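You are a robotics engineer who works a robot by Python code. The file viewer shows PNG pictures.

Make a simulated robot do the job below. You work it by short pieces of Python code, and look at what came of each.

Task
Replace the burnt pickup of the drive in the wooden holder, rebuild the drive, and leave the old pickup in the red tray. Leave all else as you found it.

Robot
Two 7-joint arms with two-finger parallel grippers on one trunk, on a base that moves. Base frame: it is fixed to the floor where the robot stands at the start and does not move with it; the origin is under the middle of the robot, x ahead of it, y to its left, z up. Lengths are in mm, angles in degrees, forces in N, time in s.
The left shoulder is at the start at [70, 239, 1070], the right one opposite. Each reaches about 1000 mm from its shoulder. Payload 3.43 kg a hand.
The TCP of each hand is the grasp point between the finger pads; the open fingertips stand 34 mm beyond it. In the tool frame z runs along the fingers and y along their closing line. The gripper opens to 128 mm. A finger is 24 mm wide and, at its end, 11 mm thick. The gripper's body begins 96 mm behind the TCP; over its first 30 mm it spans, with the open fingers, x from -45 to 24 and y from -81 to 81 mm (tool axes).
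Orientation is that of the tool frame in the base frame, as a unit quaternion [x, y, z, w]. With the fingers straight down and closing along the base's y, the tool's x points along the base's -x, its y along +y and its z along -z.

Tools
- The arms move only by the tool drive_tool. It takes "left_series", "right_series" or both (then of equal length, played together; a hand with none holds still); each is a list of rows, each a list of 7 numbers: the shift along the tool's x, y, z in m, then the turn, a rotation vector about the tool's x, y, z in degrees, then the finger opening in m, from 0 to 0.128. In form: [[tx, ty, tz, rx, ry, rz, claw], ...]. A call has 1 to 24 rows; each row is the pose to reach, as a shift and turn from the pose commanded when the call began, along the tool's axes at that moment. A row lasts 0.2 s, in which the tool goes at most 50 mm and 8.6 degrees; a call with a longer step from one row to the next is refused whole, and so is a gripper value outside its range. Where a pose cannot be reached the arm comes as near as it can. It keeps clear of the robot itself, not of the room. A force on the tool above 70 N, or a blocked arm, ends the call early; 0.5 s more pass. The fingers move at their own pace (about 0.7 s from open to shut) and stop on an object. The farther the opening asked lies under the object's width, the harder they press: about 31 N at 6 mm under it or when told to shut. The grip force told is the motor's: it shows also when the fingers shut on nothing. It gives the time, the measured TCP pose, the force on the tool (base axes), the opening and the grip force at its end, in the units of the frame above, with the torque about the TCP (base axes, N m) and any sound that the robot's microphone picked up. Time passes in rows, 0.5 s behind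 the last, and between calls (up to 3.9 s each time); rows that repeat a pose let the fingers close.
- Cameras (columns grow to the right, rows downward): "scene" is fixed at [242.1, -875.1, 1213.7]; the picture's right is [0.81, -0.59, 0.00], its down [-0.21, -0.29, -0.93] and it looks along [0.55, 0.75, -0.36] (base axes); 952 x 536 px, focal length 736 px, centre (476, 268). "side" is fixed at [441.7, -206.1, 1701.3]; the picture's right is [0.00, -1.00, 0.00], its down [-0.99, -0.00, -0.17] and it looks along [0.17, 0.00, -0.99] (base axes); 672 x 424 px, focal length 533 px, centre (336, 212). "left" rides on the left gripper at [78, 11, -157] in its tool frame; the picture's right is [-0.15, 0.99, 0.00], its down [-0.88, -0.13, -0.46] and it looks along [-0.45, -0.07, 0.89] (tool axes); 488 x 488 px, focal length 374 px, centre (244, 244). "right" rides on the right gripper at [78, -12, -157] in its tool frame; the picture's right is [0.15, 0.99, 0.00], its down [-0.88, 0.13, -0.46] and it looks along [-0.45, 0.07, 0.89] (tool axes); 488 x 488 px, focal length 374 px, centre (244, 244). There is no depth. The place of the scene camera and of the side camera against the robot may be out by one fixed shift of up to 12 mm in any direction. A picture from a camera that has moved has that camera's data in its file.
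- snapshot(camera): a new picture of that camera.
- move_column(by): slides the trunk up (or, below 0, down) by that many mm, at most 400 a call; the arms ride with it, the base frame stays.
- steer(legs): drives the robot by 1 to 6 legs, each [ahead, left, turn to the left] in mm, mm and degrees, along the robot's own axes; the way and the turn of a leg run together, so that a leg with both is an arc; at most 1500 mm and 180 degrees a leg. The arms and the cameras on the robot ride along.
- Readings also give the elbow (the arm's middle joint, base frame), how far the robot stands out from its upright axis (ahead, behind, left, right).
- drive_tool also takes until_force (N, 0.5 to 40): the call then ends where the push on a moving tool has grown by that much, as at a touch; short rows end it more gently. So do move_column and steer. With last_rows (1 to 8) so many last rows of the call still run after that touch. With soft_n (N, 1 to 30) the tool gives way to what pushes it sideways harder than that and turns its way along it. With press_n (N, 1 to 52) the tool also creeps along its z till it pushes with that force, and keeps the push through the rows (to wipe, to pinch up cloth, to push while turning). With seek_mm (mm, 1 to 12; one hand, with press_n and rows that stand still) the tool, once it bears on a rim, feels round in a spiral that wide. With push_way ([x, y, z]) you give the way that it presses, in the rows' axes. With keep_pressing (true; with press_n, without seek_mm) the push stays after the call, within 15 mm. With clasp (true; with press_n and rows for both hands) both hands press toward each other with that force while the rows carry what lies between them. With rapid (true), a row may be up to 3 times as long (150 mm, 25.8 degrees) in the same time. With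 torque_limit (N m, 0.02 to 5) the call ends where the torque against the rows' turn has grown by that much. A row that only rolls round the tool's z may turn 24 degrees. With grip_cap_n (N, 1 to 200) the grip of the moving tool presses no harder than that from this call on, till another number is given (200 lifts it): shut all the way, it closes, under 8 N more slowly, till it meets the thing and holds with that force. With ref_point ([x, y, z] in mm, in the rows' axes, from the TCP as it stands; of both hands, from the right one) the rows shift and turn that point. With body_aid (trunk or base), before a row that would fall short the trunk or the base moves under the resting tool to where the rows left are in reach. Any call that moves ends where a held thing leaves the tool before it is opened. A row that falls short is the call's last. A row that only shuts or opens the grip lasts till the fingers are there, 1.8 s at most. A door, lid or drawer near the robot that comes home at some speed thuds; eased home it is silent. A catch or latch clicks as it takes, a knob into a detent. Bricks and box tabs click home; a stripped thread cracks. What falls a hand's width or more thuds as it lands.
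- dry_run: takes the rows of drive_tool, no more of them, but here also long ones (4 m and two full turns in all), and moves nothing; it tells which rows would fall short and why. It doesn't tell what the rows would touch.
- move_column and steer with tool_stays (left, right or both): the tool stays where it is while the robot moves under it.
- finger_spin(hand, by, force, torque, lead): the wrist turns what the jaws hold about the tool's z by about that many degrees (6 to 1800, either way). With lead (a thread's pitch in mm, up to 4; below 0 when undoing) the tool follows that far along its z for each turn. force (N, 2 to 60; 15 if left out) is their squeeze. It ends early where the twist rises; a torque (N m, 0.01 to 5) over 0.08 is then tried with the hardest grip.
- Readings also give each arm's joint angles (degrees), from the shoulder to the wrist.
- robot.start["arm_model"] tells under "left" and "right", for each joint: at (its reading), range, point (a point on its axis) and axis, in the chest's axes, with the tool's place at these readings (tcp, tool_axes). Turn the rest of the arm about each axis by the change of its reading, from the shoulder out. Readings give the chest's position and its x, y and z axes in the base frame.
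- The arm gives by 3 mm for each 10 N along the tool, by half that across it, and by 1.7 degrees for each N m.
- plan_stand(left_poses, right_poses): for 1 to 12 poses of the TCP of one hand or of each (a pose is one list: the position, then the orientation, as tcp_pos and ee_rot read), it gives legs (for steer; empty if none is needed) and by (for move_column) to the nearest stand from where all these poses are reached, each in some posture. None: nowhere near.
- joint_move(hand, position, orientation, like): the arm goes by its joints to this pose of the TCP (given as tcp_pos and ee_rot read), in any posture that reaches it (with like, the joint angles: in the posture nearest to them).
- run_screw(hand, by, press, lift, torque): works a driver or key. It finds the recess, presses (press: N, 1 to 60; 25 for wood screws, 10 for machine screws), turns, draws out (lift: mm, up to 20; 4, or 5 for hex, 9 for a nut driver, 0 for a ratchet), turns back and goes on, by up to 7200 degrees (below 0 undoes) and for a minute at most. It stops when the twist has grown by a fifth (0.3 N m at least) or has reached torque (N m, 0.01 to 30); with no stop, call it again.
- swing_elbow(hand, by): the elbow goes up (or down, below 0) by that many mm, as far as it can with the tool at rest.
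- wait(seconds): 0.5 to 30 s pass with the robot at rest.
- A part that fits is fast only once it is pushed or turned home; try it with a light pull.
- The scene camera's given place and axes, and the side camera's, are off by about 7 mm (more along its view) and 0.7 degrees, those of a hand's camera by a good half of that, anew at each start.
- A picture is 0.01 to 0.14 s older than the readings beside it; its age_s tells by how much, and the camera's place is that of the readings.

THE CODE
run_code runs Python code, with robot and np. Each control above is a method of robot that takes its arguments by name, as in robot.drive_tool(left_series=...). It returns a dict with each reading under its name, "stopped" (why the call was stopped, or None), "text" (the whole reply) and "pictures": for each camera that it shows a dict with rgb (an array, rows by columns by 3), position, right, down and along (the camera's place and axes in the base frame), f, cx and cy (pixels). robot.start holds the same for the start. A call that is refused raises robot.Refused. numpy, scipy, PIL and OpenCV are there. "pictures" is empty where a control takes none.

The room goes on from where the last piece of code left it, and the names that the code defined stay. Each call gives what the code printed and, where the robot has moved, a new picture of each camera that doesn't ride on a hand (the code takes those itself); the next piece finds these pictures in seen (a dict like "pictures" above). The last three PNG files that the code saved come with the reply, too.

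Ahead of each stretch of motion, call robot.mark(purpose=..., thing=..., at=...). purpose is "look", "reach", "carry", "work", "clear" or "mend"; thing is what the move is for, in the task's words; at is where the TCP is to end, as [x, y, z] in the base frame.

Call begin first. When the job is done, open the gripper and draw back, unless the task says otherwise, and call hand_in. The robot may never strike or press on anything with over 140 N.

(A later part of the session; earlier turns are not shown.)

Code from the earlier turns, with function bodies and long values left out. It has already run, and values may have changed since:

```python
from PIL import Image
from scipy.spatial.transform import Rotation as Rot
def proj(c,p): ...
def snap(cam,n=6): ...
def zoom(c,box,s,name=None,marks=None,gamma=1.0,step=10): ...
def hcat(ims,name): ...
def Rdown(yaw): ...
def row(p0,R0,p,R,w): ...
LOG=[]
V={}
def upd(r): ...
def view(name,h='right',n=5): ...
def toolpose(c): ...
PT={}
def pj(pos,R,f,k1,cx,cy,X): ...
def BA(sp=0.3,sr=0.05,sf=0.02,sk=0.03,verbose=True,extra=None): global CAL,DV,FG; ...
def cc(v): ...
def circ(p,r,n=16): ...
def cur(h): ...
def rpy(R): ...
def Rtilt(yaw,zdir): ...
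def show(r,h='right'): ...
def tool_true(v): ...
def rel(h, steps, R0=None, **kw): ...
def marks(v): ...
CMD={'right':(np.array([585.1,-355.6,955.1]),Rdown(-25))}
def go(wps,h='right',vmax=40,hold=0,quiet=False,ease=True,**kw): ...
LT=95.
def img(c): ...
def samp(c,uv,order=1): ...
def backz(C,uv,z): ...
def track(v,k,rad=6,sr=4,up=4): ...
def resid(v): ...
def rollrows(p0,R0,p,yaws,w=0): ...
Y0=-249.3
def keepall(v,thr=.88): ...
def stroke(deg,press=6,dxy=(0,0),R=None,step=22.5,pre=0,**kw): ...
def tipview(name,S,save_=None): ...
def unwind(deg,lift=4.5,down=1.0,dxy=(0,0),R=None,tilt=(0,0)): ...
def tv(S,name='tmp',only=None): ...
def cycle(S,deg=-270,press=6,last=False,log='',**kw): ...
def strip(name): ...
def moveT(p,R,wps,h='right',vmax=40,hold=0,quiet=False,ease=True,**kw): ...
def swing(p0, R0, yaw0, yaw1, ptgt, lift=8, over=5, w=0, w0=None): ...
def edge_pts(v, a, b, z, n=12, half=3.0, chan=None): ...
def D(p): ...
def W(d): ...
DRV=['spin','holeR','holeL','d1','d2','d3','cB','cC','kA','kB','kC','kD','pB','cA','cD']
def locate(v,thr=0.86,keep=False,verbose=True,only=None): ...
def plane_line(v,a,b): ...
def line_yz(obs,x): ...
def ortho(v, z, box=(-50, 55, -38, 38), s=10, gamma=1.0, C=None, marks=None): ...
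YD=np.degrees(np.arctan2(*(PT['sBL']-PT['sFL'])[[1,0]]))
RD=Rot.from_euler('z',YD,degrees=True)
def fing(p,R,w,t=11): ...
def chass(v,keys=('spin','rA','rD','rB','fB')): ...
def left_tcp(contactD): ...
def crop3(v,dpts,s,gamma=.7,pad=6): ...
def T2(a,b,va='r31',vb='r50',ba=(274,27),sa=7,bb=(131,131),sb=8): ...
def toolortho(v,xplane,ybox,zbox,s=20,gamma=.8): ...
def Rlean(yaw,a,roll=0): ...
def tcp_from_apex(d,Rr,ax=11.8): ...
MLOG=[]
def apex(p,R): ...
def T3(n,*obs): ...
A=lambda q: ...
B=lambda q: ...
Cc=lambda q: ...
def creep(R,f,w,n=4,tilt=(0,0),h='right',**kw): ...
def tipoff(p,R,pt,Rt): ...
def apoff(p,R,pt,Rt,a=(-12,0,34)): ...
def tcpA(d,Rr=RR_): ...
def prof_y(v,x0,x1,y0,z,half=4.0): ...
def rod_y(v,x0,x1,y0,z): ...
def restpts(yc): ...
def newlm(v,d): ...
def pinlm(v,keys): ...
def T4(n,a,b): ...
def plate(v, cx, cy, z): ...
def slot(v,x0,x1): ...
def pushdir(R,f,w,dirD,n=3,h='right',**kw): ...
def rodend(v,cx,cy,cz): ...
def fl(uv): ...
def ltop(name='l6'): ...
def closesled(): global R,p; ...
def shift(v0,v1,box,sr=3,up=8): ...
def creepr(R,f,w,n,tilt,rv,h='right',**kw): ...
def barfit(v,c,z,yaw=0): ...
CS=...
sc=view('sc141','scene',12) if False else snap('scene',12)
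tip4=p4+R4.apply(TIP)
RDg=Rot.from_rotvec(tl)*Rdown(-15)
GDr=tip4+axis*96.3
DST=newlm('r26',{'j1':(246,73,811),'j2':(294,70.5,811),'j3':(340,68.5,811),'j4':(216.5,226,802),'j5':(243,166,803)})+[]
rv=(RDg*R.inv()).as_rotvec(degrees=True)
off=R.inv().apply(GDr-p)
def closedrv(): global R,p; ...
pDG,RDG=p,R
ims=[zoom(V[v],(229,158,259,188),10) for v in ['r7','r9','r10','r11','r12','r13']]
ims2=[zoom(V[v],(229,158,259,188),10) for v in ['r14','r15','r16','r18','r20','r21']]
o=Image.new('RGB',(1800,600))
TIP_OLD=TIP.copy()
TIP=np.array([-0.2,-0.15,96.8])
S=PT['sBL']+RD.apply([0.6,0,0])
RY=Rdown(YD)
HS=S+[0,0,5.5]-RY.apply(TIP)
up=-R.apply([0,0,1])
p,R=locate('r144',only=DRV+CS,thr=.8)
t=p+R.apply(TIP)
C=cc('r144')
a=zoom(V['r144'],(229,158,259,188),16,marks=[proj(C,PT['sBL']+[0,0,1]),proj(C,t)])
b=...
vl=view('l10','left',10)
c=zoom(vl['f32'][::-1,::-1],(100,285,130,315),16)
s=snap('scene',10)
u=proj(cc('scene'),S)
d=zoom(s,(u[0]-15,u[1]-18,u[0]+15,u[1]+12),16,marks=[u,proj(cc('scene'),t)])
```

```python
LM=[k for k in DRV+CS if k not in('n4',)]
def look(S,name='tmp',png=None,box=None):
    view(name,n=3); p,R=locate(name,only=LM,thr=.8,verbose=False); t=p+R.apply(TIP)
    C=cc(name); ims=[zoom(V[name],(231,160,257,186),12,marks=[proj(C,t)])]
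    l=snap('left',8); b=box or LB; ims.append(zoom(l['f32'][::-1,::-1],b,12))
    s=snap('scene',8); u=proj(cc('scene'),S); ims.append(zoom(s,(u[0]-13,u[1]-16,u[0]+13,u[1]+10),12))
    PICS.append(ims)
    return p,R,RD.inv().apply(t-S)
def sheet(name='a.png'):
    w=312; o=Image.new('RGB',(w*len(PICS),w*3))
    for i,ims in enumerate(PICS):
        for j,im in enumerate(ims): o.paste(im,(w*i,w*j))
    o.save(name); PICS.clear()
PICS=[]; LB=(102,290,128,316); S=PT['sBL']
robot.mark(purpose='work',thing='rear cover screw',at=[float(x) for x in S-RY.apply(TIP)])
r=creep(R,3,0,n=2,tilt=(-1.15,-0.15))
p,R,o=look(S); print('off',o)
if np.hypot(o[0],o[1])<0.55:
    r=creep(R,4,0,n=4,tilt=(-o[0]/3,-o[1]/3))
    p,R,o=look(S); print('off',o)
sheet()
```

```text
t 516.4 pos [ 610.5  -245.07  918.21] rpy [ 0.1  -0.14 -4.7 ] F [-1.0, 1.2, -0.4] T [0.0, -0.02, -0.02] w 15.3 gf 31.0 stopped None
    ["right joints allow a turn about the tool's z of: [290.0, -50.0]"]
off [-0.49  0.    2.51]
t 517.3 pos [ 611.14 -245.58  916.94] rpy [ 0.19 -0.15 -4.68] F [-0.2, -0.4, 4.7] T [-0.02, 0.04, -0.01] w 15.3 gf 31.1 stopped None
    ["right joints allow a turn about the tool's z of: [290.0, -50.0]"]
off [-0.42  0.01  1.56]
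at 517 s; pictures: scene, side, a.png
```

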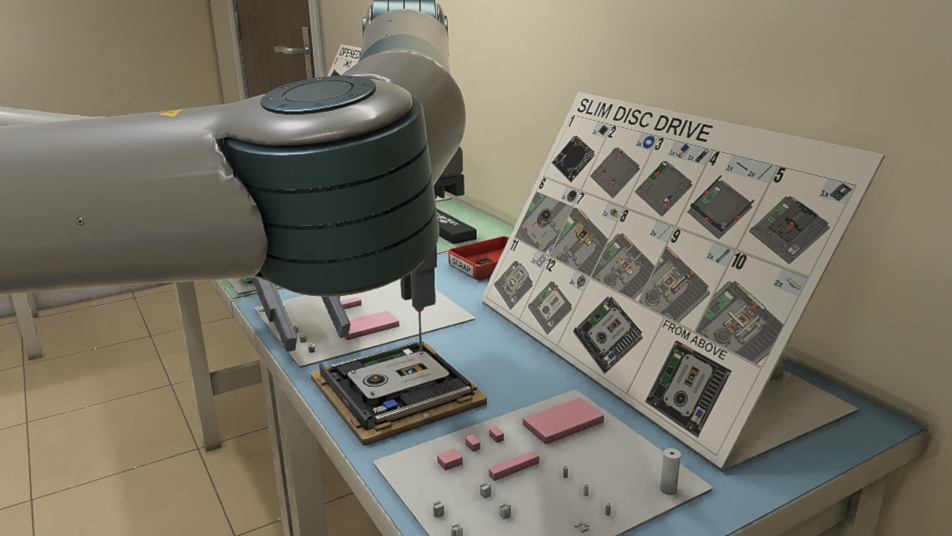

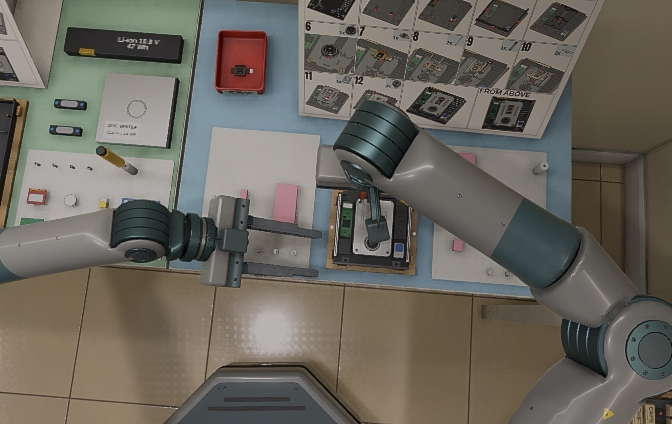

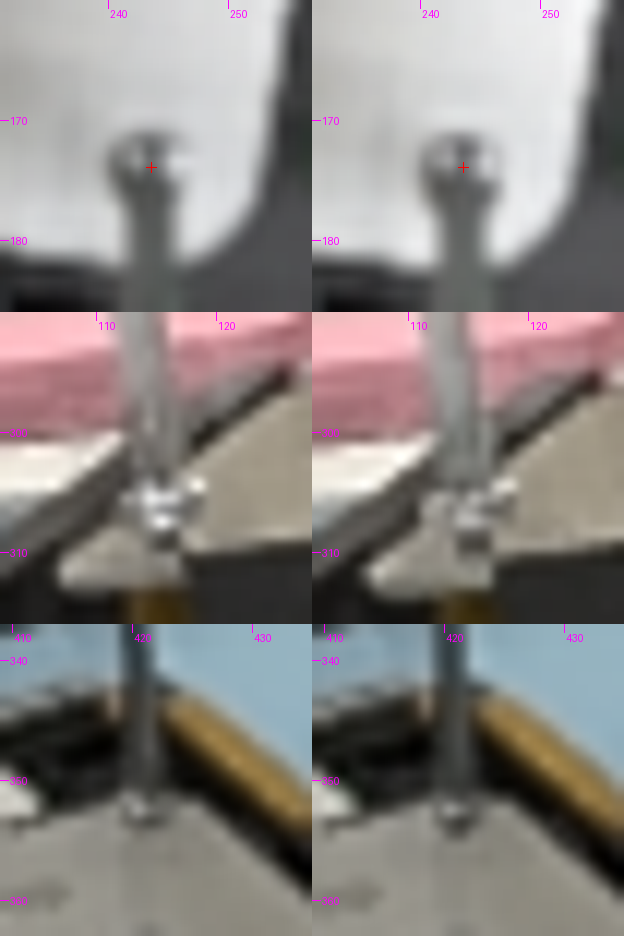

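```python
def sounds(r): return [l for l in r['text'].split('\n') if not l.startswith(('clock','left','right','trunk','robot x','stands','chest'))]
def yawof(R): 
    y=rpy(R)[2]; return y if y<50 else y-360
def rep(r,R,o,tag=''):
    print(tag,'t',r['clock'],'off',np.round(o,2),'yaw',round(yawof(R),1),'tilt',rpy(R)[:2],'F',r['right_ft_force'],'T',r['right_torque'],r['stopped'],sounds(r))
r=stroke(270,press=6,dxy=RD.apply([0.3,0,0])[:2],R=R,pre=1,torque_limit=0.09)
p,R,o=look(S); rep(r,R,o,'stroke1'); sheet()
```

```text
stroke1 t 521.4 off [ 0.3  -0.3  -0.09] yaw -274.7 tilt [0.01 0.2 ] F [-1.2, -0.4, 5.8] T [-0.03, 0.09, 0.04] None []
at 521 s; pictures: scene, side, a.png
```

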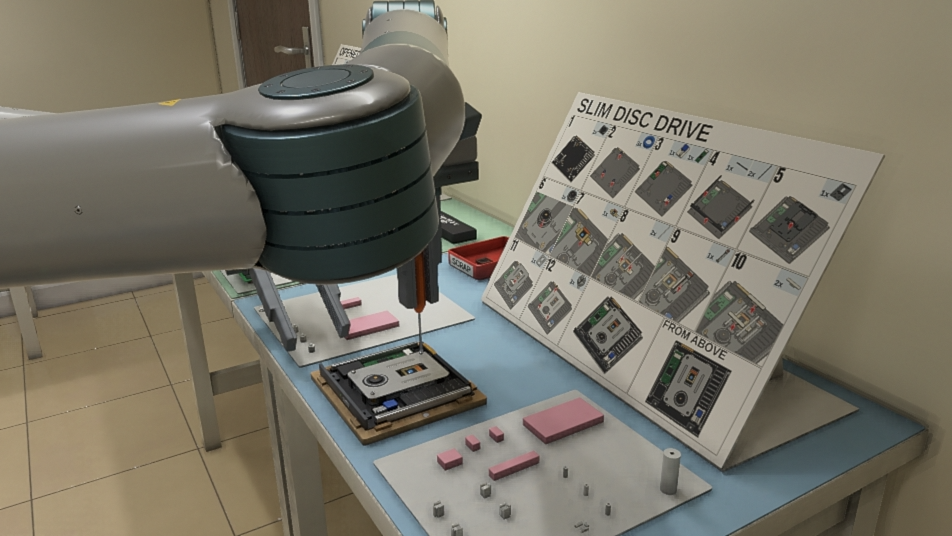

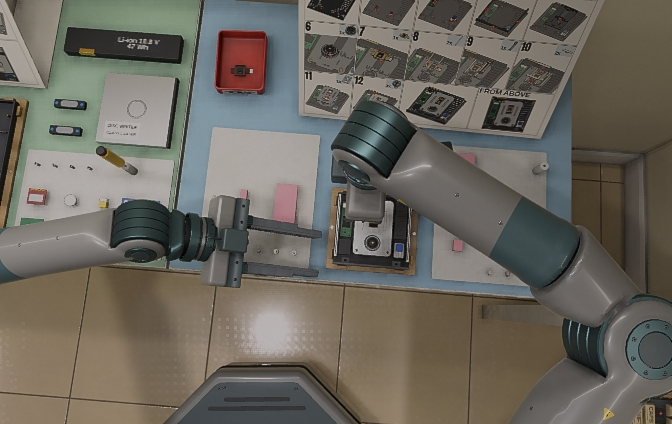

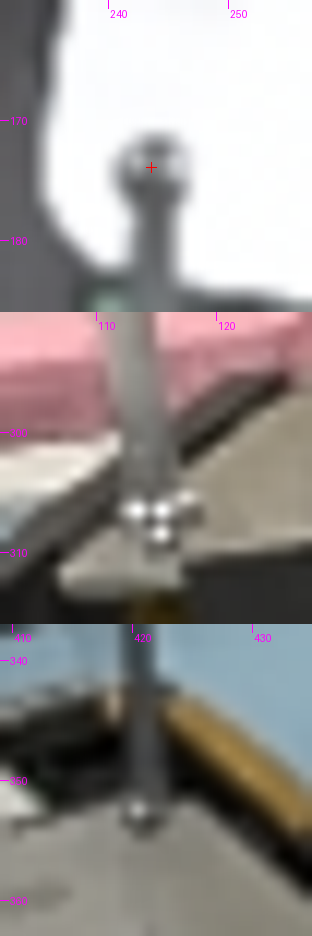

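```python
def turn(S,R,deg=270,back=270,press=6,tl=0.09,step=22.5,tag=''):
    tilt=(Rdown(rpy(R)[2])*R.inv()).as_rotvec(degrees=True)[:2]
    tilt=tilt if np.linalg.norm(tilt)>0.5 else (0,0)
    r=unwind(-back,lift=7,down=2.5,R=R,tilt=tilt)
    if sounds(r) or r['stopped']: print('unwind',sounds(r),r['stopped'])
    view('tmp',n=2); p,R=locate('tmp',only=LM,thr=.8,verbose=False); o=p+R.apply(TIP)-S
    print('   hover',np.round(RD.inv().apply(o),2),'yaw',round(yawof(R),1))
    if np.linalg.norm(o[:2])>2.2: return p,R,o,None
    d=-o[:2] if np.linalg.norm(o[:2])>0.25 else (0,0)
    r=stroke(deg,press=press,dxy=d,R=R,pre=3,step=step,torque_limit=tl)
    p,R,o=look(S); rep(r,R,o,tag); return p,R,o,r
for i in (2,3):
    p,R,o,r=turn(S,R,tag='stroke%d'%i)
    if r is None or r['stopped'] or np.hypot(o[0],o[1])>1.2: break
sheet()
```

```text
hover [0.15 0.04 1.04] yaw -4.7
stroke2 t 529.0 off [0.24 0.11 1.16] yaw -274.7 tilt [-0.23  0.23] F [1.0, -0.9, 6.8] T [-0.16, 0.03, 0.02] None []
   hover [1.29 0.61 2.1 ] yaw -4.6
stroke3 t 536.6 off [ 0.26 -0.37 -0.64] yaw -274.6 tilt [-0.02  0.36] F [0.0, -0.4, 5.6] T [-0.05, -0.06, 0.01] None []
at 537 s; pictures: scene, side, a.png
```

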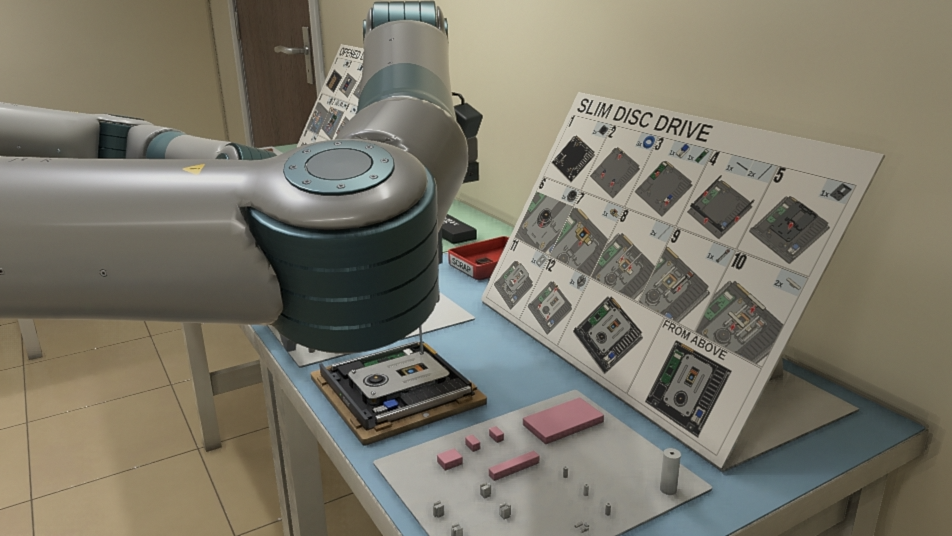

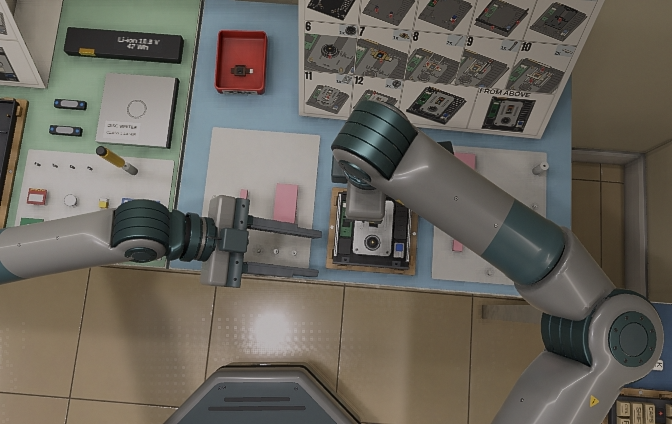

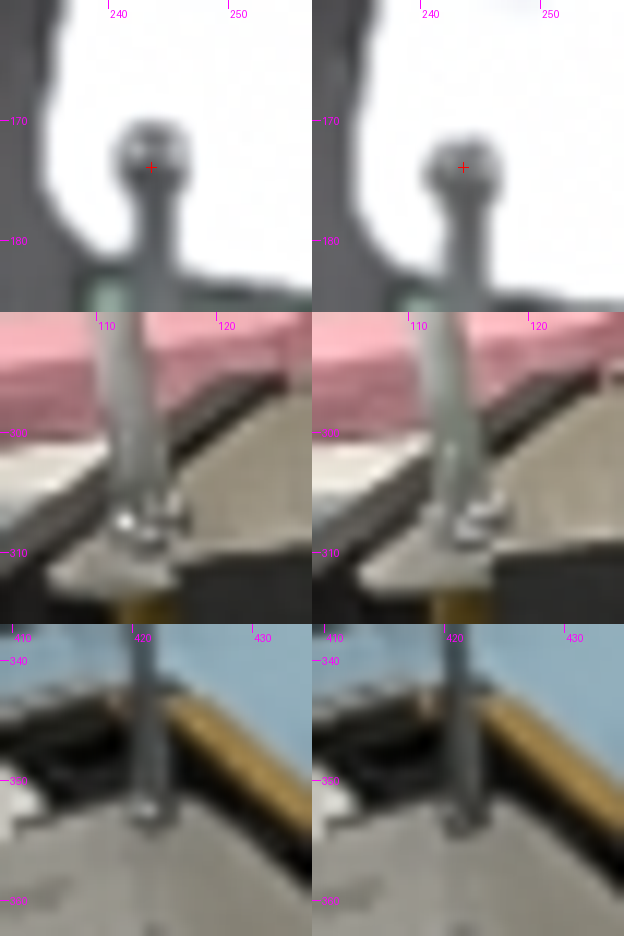

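```python
def turn(S,R,deg=270,back=270,press=6,tl=0.09,step=22.5,tag=''):
    tilt=(Rdown(rpy(R)[2])*R.inv()).as_rotvec(degrees=True)[:2]
    tilt=tilt if np.linalg.norm(tilt)>0.5 else (0,0)
    r=unwind(-back,lift=7,down=1.3,R=R,tilt=tilt)
    if sounds(r) or r['stopped']: print('unwind',sounds(r),r['stopped'])
    view('tmp',n=2); p,R=locate('tmp',only=LM,thr=.8,verbose=False); o=p+R.apply(TIP)-S
    print('   hover',np.round(RD.inv().apply(o),2),'yaw',round(yawof(R),1))
    if np.linalg.norm(o[:2])>2.2: return p,R,o,None
    d=-o[:2] if np.linalg.norm(o[:2])>0.25 else (0,0)
    r=stroke(deg,press=press,dxy=d,R=R,pre=3,step=step,torque_limit=tl)
    p,R,o=look(S); rep(r,R,o,tag); return p,R,o,r
for i in (4,5):
    p,R,o,r=turn(S,R,tag='stroke%d'%i)
    if r is None or r['stopped'] or np.hypot(o[0],o[1])>1.2: break
sheet()
```

```text
hover [ 0.72 -0.27  2.34] yaw -4.9
stroke4 t 544.4 off [ 0.27 -0.25 -1.03] yaw -274.7 tilt [-0.31  0.36] F [0.8, -2.2, 4.6] T [-0.16, -0.09, -0.04] None []
   hover [-0.29  0.31  2.57] yaw -4.6
stroke5 t 552.0 off [ 0.3  -0.24 -1.3 ] yaw -275.0 tilt [-0.32  0.37] F [-1.4, -0.1, 4.7] T [-0.08, 0.05, 0.0] None []
at 552 s; pictures: scene, side, a.png
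```

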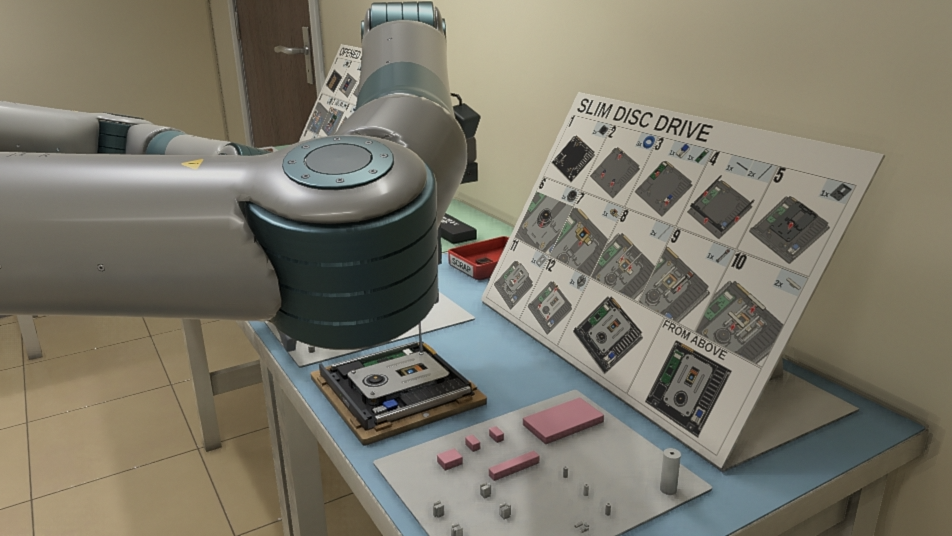

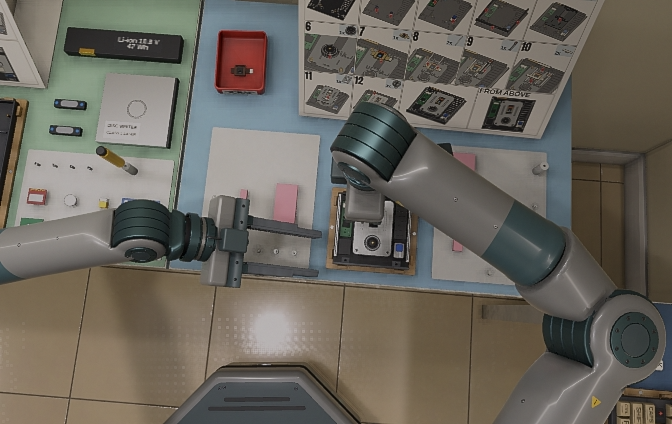

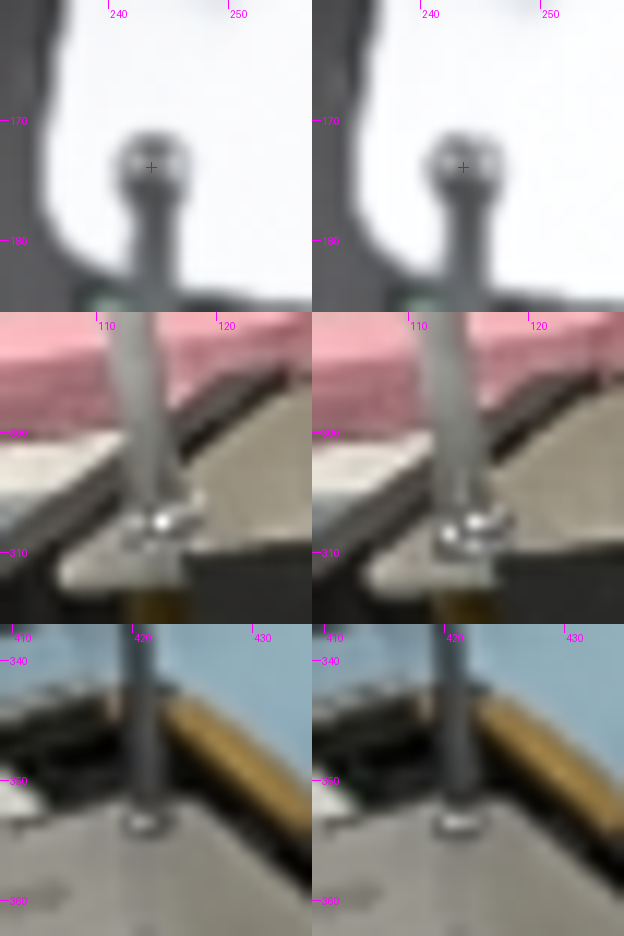

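```python
p,R,o,r=turn(S,R,tag='stroke6',step=13,tl=0.07,press=8)
print(r['text'])
sheet()
```

```text
hover [-0.04 -0.55  1.72] yaw -4.8
stroke6 t 560.7 off [-0.4   1.34 -0.03] yaw -274.8 tilt [-0.27  0.11] F [1.2, -1.0, 7.0] T [0.03, -0.01, 0.02] None []
clock: 560.7
left_tcp_pos: [527.1, -143.1, 854.3]
left_ee_rot: [0.64, 0.586, -0.366, 0.336]
left_ft_force: [0.5, 0.1, -0.6]
left_torque: [-0.03, 0.03, 0.0]
left_grip_width: 50.0
left_grip_force: 0.0
left_joint angles: [71.4, 24.3, -83.3, 106.2, 94.8, -36.6, -25.2]
left_elbow: [453.2, 387.0, 962.7]
right_tcp_pos: [610.3, -243.9, 917.9]
right_ee_rot: [-0.678, 0.735, -0.003, 0.001]
right_ft_force: [1.2, -1.0, 7.0]
right_torque: [0.03, -0.01, 0.02]
right_grip_width: 15.3
right_grip_force: 30.8
right_joint angles: [87.5, 42.6, -75.9, 101.4, -89.9, 102.4, 153.2]
right_elbow: [405.0, -506.7, 1082.6]
right joints allow a turn about the tool's z of: [20.0, -320.0]
trunk travel left (down, up): [-566.0, 374.0]
robot x, y, heading: [2.1, -0.4, -0.2]
stands out: [678.0, 299.0, 452.0, 586.0]
chest position: [4.4, -1.1, 1088.5]
chest axes: [[1.0, 0.0, -0.0038], [0.0, 1.0, 0.0005], [0.0038, -0.0005, 1.0]]
at 561 s; pictures: scene, side, a.png
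```

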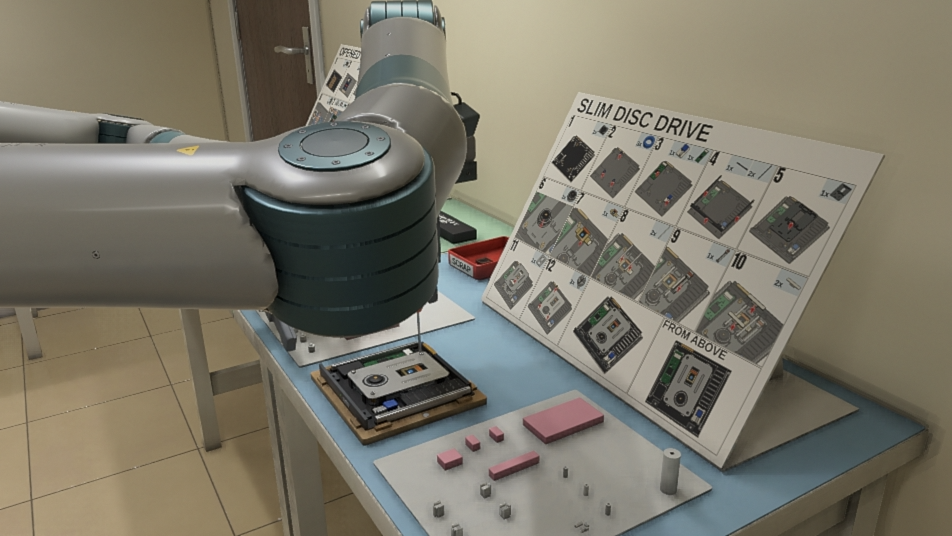

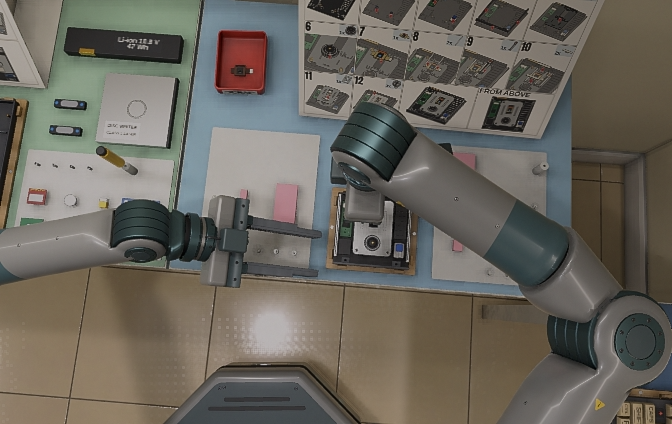

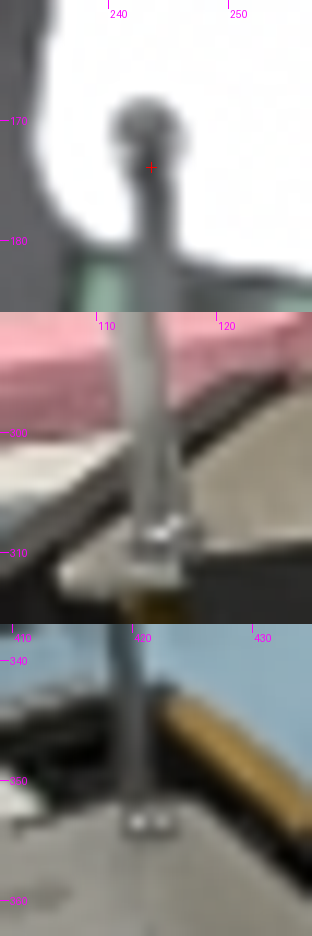

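```python
TIP=np.array([-0.42,0.05,96.8])
def loc(S):
    view('tmp',n=3); p,R=locate('tmp',only=LM,thr=.8,verbose=False); return p,R,RD.inv().apply(p+R.apply(TIP)-S)
def rewind(S,R,o,back=270):
    tilt=(Rdown(rpy(R)[2])*R.inv()).as_rotvec(degrees=True)[:2]
    tilt=tilt if np.linalg.norm(tilt)>0.6 else (0,0)
    d=RD.apply([-o[0],-o[1],0])[:2] if np.hypot(o[0],o[1])>0.6 else (0,0)
    r=unwind(-back,lift=7,down=0.8,R=R,tilt=tilt,dxy=d)
    if sounds(r) or r['stopped']: print('unwind',sounds(r),r['stopped'])
    p,R,o=loc(S); print('   hover',np.round(o,2),'yaw',round(yawof(R),1)); return p,R,o
def seat(S,R,o,ztop,f=4):
    h=max(o[2]-ztop,0.8)
    n=int(np.clip(np.ceil((np.hypot(h,np.hypot(o[0],o[1]))+2.6)/1.3),3,7))
    wy=R.inv().apply(RD.apply([-o[0]/(h+.4),-o[1]/(h+.4),-1.0])); wy/=np.linalg.norm(wy)
    r=upd(robot.drive_tool(right_series=[[0]*7]*n,press_n=f,push_way=list(wy)))
    p,R,o=look(S); rep(r,R,o,'  seat'); return p,R,o
p,R,o=loc(S); print(o)
p,R,o=rewind(S,R,o)
p,R,o=seat(S,R,o,0.0)
sheet()
```

```text
[-0.6   1.56 -0.03]
   hover [ 0.32 -1.07  2.36] yaw -4.7
  seat t 565.2 off [-0.27 -0.04 -0.02] yaw -4.9 tilt [-0.33 -0.39] F [1.5, -1.5, 4.9] T [-0.1, -0.07, 0.02] None []
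at 565 s; pictures: scene, side, a.png
```

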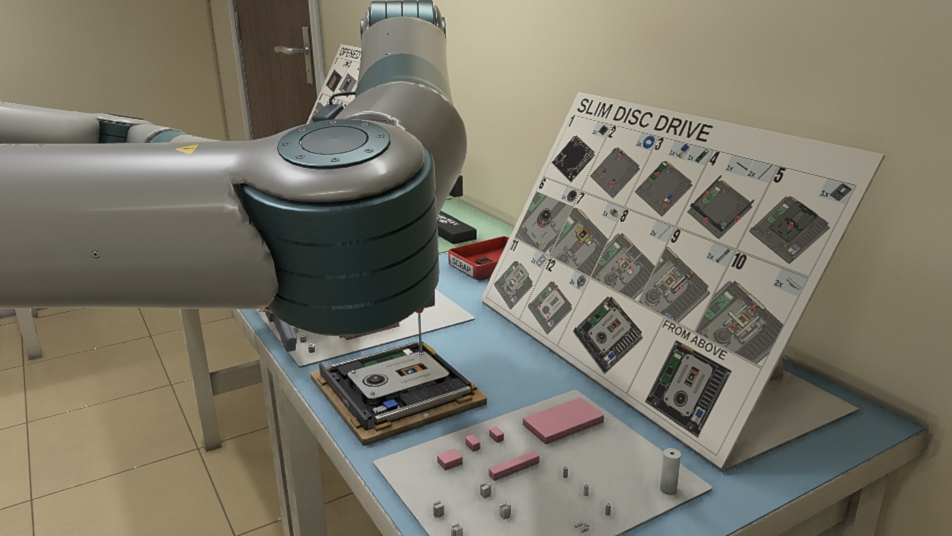

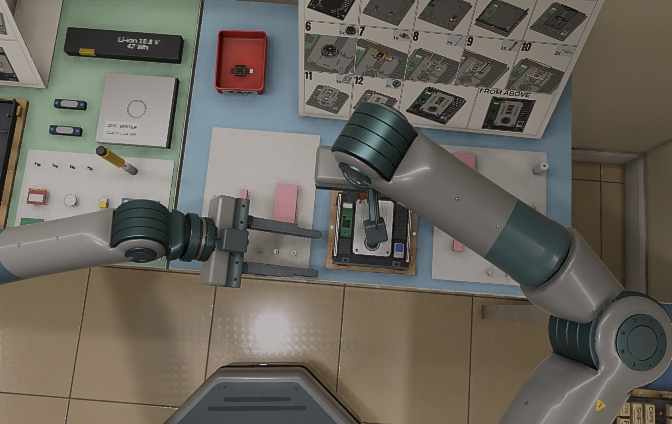

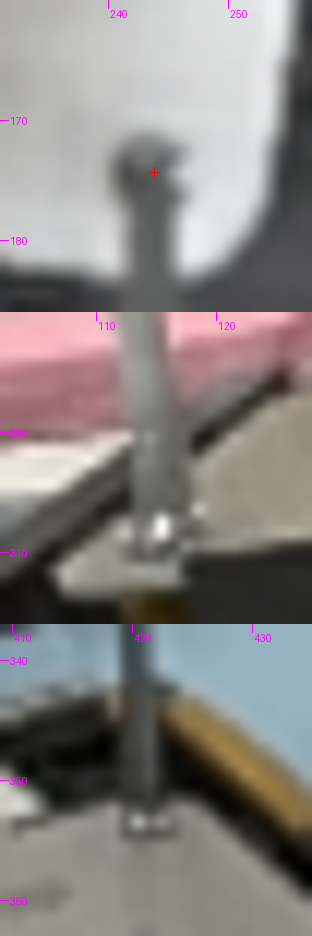

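```python
r=stroke(112,press=10,R=R,pre=1,step=7,torque_limit=0.07)
p,R,o=look(S); rep(r,R,o,'stroke7'); sheet()
```

```text
stroke7 t 569.1 off [-0.33 -0.53 -0.48] yaw -116.5 tilt [ 0.37 -0.41] F [-0.8, -0.6, 10.4] T [-0.08, 0.05, 0.03] None []
at 569 s; pictures: scene, side, a.png
```

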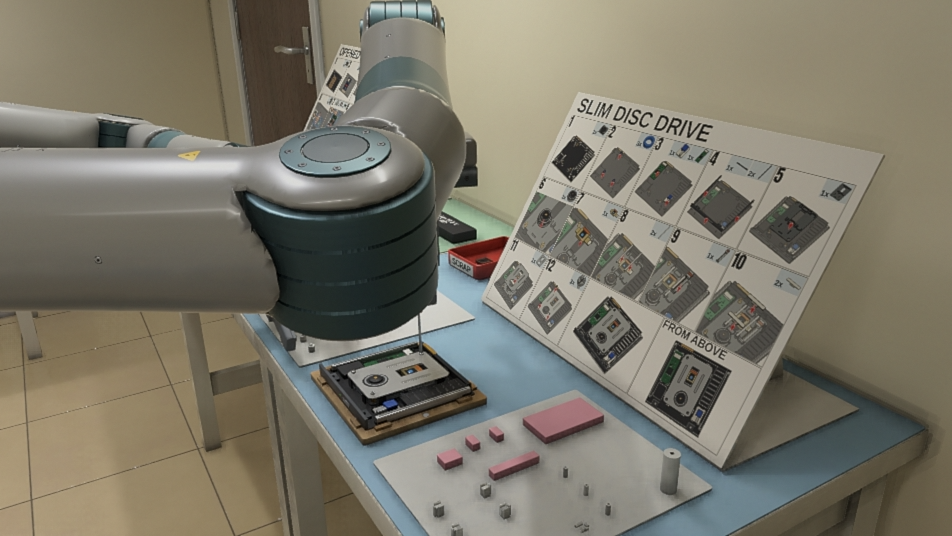

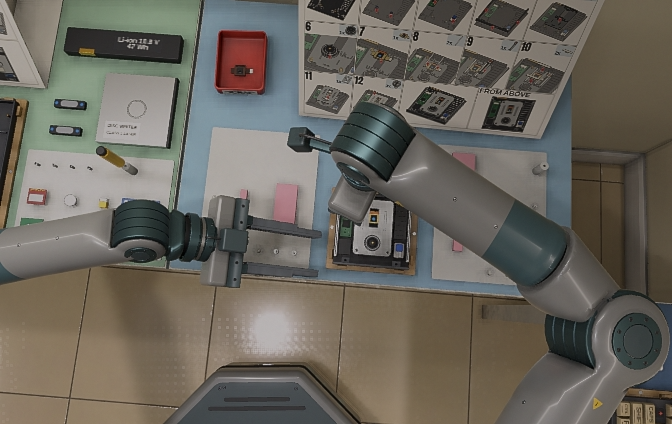

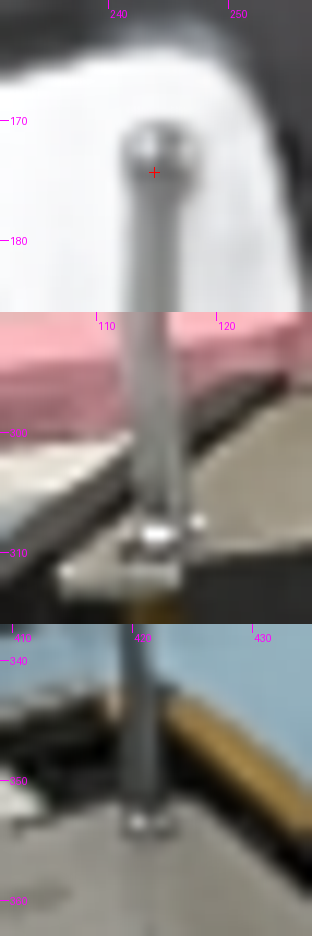

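```python
PICS.clear()
p,R,o=look(S); print(p,rpy(R),o); sheet('a.png')
print({k:PT[k] for k in PT if k.startswith('s') })
```

```text
[ 612.05 -244.67  915.51] [   0.37   -0.41 -116.47] [-0.35 -0.55 -0.58]
{'s1A': array([ 566.77, -405.98,  809.58]), 's1B': array([ 568.21, -391.76,  809.17]), 's1C': array([ 576.09, -392.43,  809.42]), 's1D': array([ 574.62, -406.61,  809.91]), 's2A': array([ 592.63, -408.23,  809.57]), 's2B': array([ 593.97, -394.12,  809.19]), 's2C': array([ 601.91, -394.85,  809.36]), 's2D': array([ 600.52, -408.87,  809.71]), 'sFR': array([ 528.62, -288.51,  819.3 ]), 'spin': array([ 544.86, -264.76,  822.07]), 'sBL': array([ 612.56, -245.46,  819.3 ]), 'sFL': array([ 532.88, -238.73,  819.3 ]), 'spin_sl_seat': array([ 544.86, -264.76,  822.07]), 'spin_cov_seat': array([ 544.86, -264.76,  822.07])}
at 569 s; pictures: a.png
```

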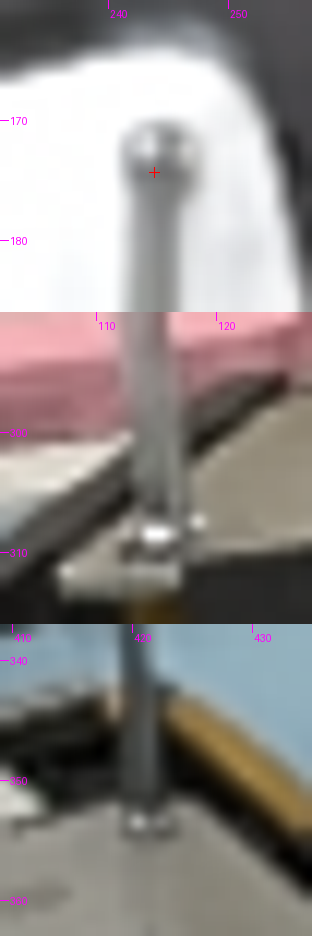

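```python
robot.mark(purpose='work',thing='rear cover screw',at=[612.5,-245.4,915])
sh=R.inv().apply(RD.apply([0.35,0.55,0]))/1000
r=upd(robot.drive_tool(right_series=[[0,0,-.005,0,0,0,0],[sh[0],sh[1],-.008,0,0,0,0]]))
p,R,o=loc(S); print('hover',o,rpy(R),r['right_ft_force'],r['right_torque'])
if np.hypot(o[0],o[1])<1.8 and 3<o[2]<10:
    r=upd(robot.run_screw(hand='right',by=270,press=10,lift=4,torque=0.08))
    print(r['text'])
    p,R,o=look(S); rep(r,R,o,'after'); sheet('a.png')
```

```text
hover [-1.01  0.11  3.67] [   0.38   -0.34 -116.51] [-0.4, -0.6, 0.2] [-0.02, 0.01, -0.02]
clock: 625.6
left_tcp_pos: [527.0, -144.1, 854.9]
left_ee_rot: [0.64, 0.586, -0.366, 0.336]
left_ft_force: [0.1, 0.1, -0.5]
left_torque: [-0.01, 0.04, -0.01]
left_grip_width: 50.0
left_grip_force: 0.0
left_joint angles: [72.1, 24.3, -83.5, 106.4, 95.0, -36.4, -24.8]
left_elbow: [455.6, 387.3, 964.0]
right_tcp_pos: [608.6, -244.0, 920.5]
right_ee_rot: [0.811, -0.585, 0.004, 0.004]
right_ft_force: [-0.7, 0.1, -0.9]
right_torque: [0.0, -0.05, -0.01]
right_grip_width: 15.3
right_grip_force: 31.4
right_joint angles: [86.5, 42.2, -73.4, 101.9, -90.3, 105.0, 130.9]
right_elbow: [411.1, -503.5, 1071.7]
trunk travel left (down, up): [-566.0, 374.0]
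robot x, y, heading: [2.1, -0.4, -0.2]
stands out: [677.0, 299.0, 452.0, 585.0]
chest position: [5.2, -1.2, 1084.1]
chest axes: [[1.0, 0.0, -0.0045], [0.0, 1.0, 0.0007], [0.0045, -0.0007, 1.0]]
turned: 243.0
after t 625.6 off [-4.2   0.51  3.77] yaw -251.6 tilt [0.06 0.73] F [-0.7, 0.1, -0.9] T [0.0, -0.05, -0.01] None ['turned: 243.0']
at 626 s; pictures: scene, side, a.png
```

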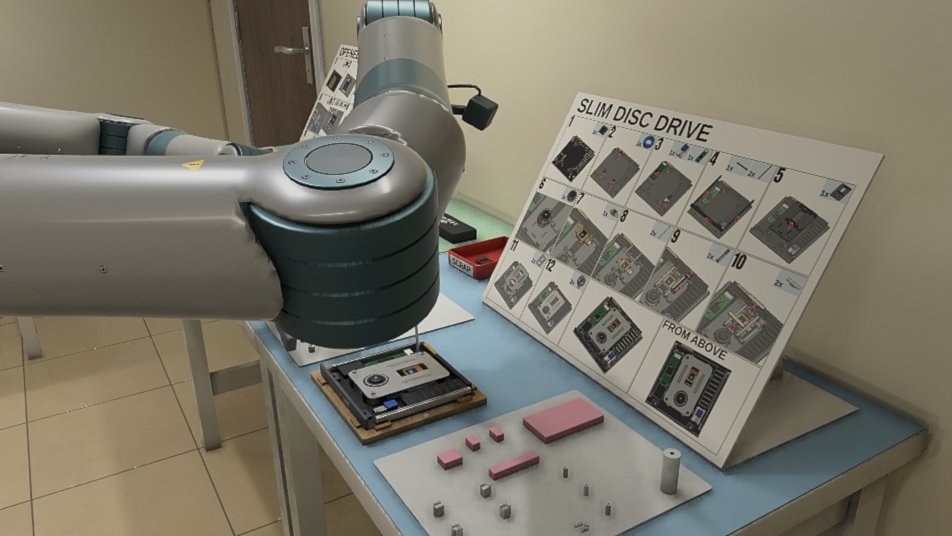

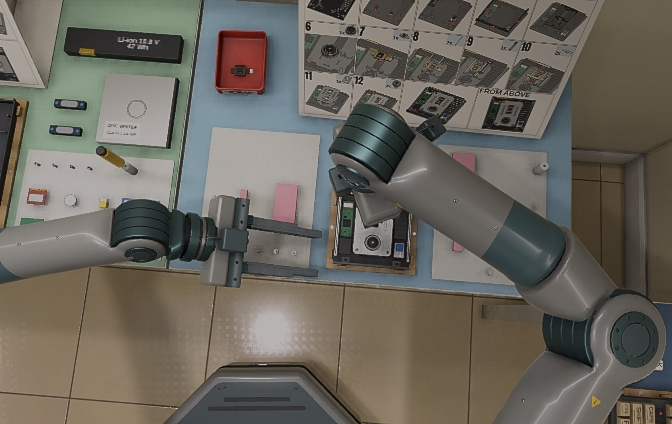

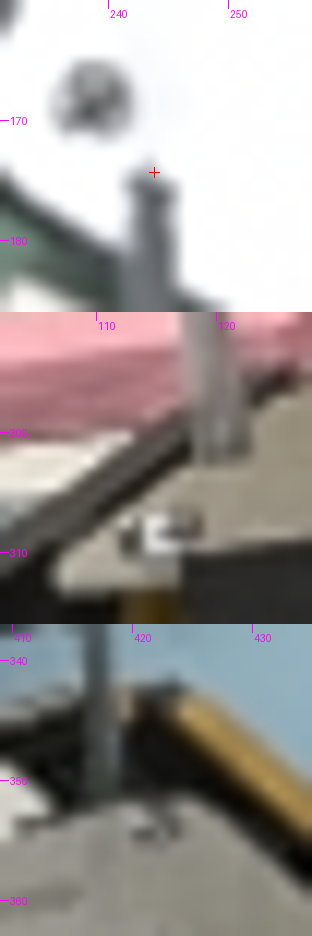

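```python
view('sb1',n=24); p,R=locate('sb1',only=LM,thr=.8)
d=D(S); print(d)
im=ortho('sb1',819.3,box=(d[0]-5,d[0]+5,d[1]-5,d[1]+5),s=50,marks=[d[:2]],gamma=1.5)
ims=[im]
for k in ['sFL','sFR']:
    d=D(PT[k]); ims.append(ortho('sb1',820.8,box=(d[0]-5,d[0]+5,d[1]-5,d[1]+5),s=50,marks=[d[:2]],gamma=1.5))
o_=Image.new('RGB',(1500,500)); [o_.paste(i,(500*j,0)) for j,i in enumerate(ims)]; o_.save('a.png')
Image.fromarray(V['sb1']['rgb']).resize((976,976),Image.BICUBIC).save('b.png')
l=snap('left',16); zoom(l['f32'][::-1,::-1],(90,260,260,330),8,'c.png')
```

```text
sb1 n 17 med 0.52 dv [ 0.51 -0.47  1.21 -0.   -0.03  0.11] TCP [ 608.31 -243.78  919.85] D [ 35.64  26.29 919.85] rpy [  0.06   0.73 108.38] out ['n3', 'n8']
[ 40.01  24.98 819.3 ]
at 626 s; pictures: a.png, b.png, c.png
```

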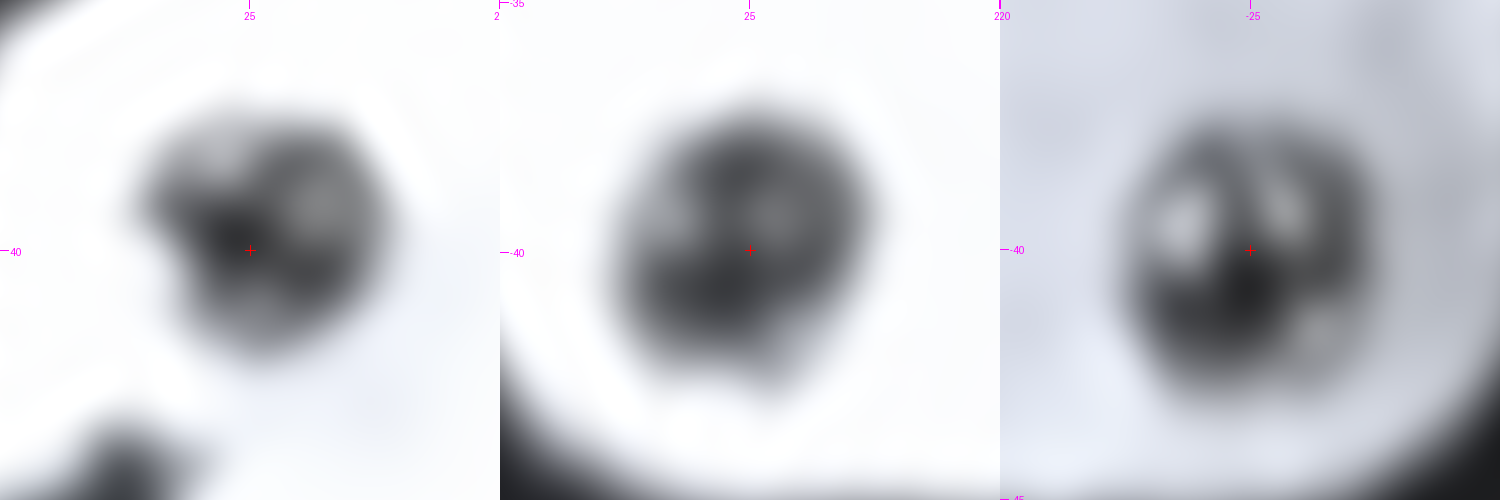

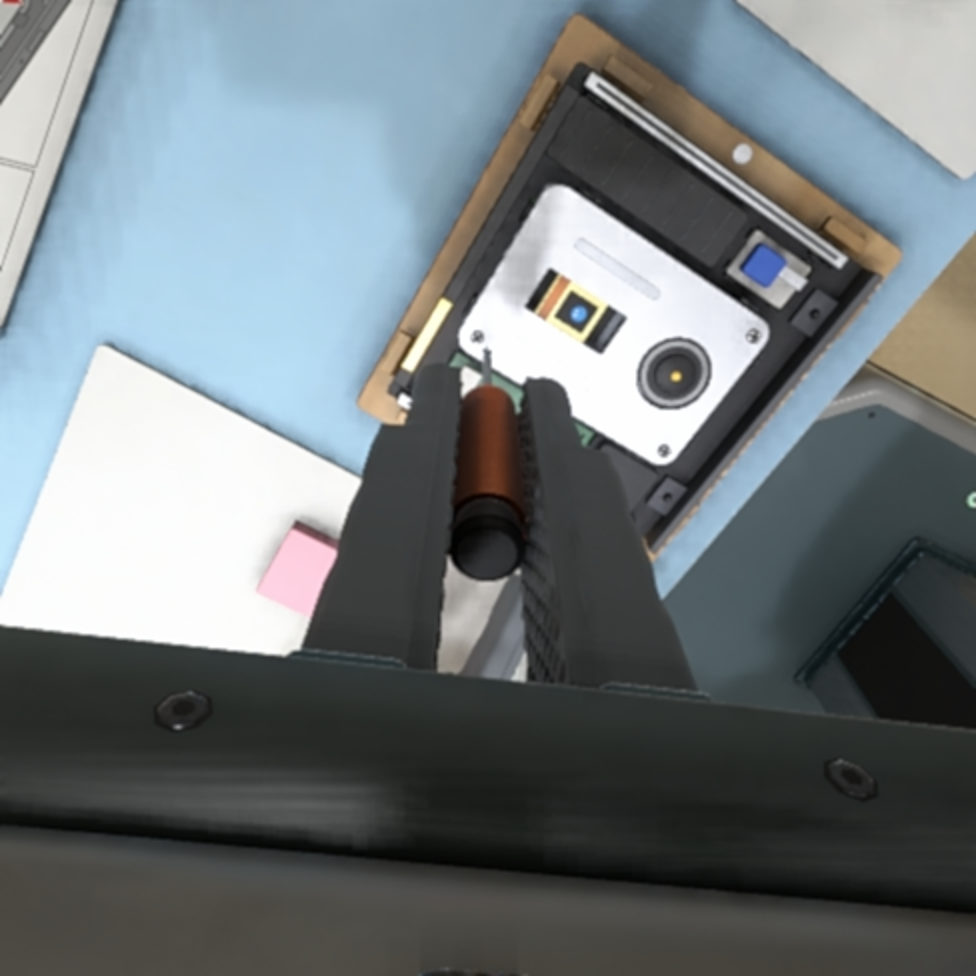

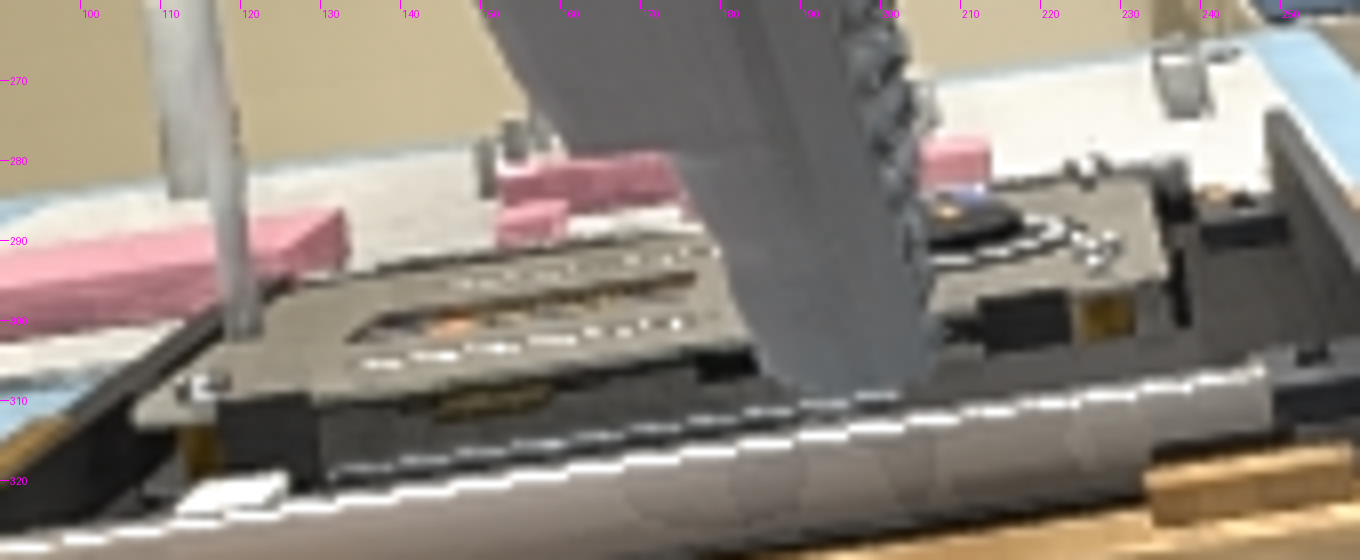

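```python
robot.mark(purpose='work',thing='rear cover screw',at=[612.3,-245.4,918.5])
p,R,o=loc(S); print(o,yawof(R))
def goto(S,p,R,yaw,h=3.0,lift=0,hold=2):
    y0=yawof(R); R1=Rdown(yaw); p1=S+[0,0,h]-R1.apply(TIP)
    n=max(int(np.ceil(abs(yaw-y0)/22.6)),2)
    tilt=(Rdown(y0)*R.inv()).as_rotvec(degrees=True)
    t0=p+R.apply(TIP); t1=S+[0,0,h]
    rows=[]
    if lift: rows.append(row(p,R,p+[0,0,lift],R,0))
    for i in range(n):
        t=(i+1)/n
        Ri=Rot.from_euler('z',(yaw-y0)*t,degrees=True)*Rot.from_rotvec(tilt*min(1,2*t),degrees=True)*R
        ti=t0+[0,0,lift]+(t1-t0-[0,0,lift])*t
        pi=ti-Ri.apply(TIP)
        # keep the rotation vector continuous beyond 180 degrees
        q=(R.inv()*Ri).as_rotvec(degrees=True); want=-(yaw-y0)*t
        if abs(q[2]-want)>90:
            a=np.linalg.norm(q); q=-q/a*(360-a)
        rows.append(list(R.inv().apply(pi-p)/1000)+list(q)+[0])
    rows+=[rows[-1]]*hold
    return rows
rows=goto(S,p,R,-29,h=3.0,hold=0)
print(np.round(np.array(rows)*[1000,1000,1000,1,1,1,1],2))
print(robot.dry_run(right_series=rows)['text'])
```

```text
[-4.29  0.54  3.59] -251.5975921503252
[[   0.46   -0.13    0.06    0.27   -0.12  -22.26    0.  ]
 [   0.94   -0.45    0.13    0.48   -0.24  -44.52    0.  ]
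 [   1.35   -0.94    0.19    0.63   -0.33  -66.78    0.  ]
 [   1.61   -1.51    0.25    0.72   -0.4   -89.04    0.  ]
 [   1.7    -2.08    0.31    0.75   -0.42 -111.3     0.  ]
 [   1.79   -2.35    0.37    0.88   -0.29 -133.56    0.  ]
 [   1.93   -2.58    0.43    1.01   -0.13 -155.82    0.  ]
 [   2.13   -2.8     0.49    1.13    0.08 -178.07    0.  ]
 [   2.4    -3.01    0.55    1.25    0.34 -200.33    0.  ]
 [   2.72   -3.26    0.61    1.37    0.67 -222.59    0.  ]]
every row is in reach
at 626 s; pictures: scene, side
```

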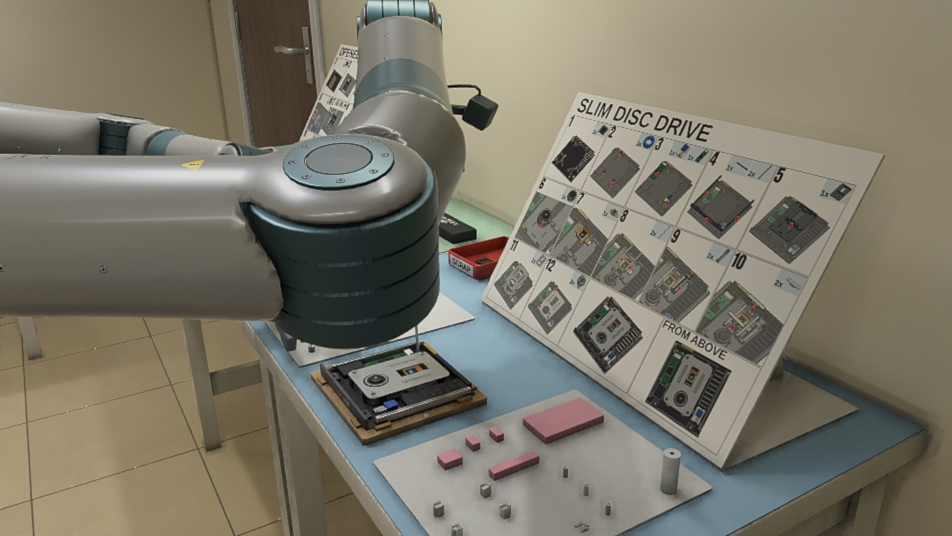

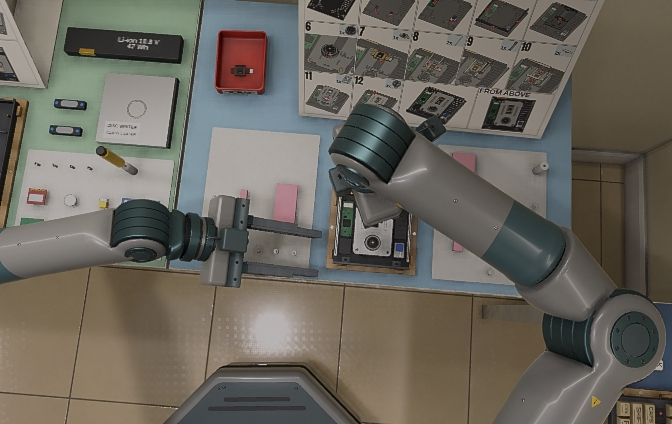

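```python
r=upd(robot.drive_tool(right_series=rows+[rows[-1]],rapid=True))
p,R,o=loc(S); print(np.round(o,2),yawof(R),rpy(R),sounds(r),r['stopped'])
```

```text
[-0.06  0.77  1.93] -28.788113206791458 [ -0.26   0.07 -28.79] [] None
at 628 s; pictures: scene, side
```

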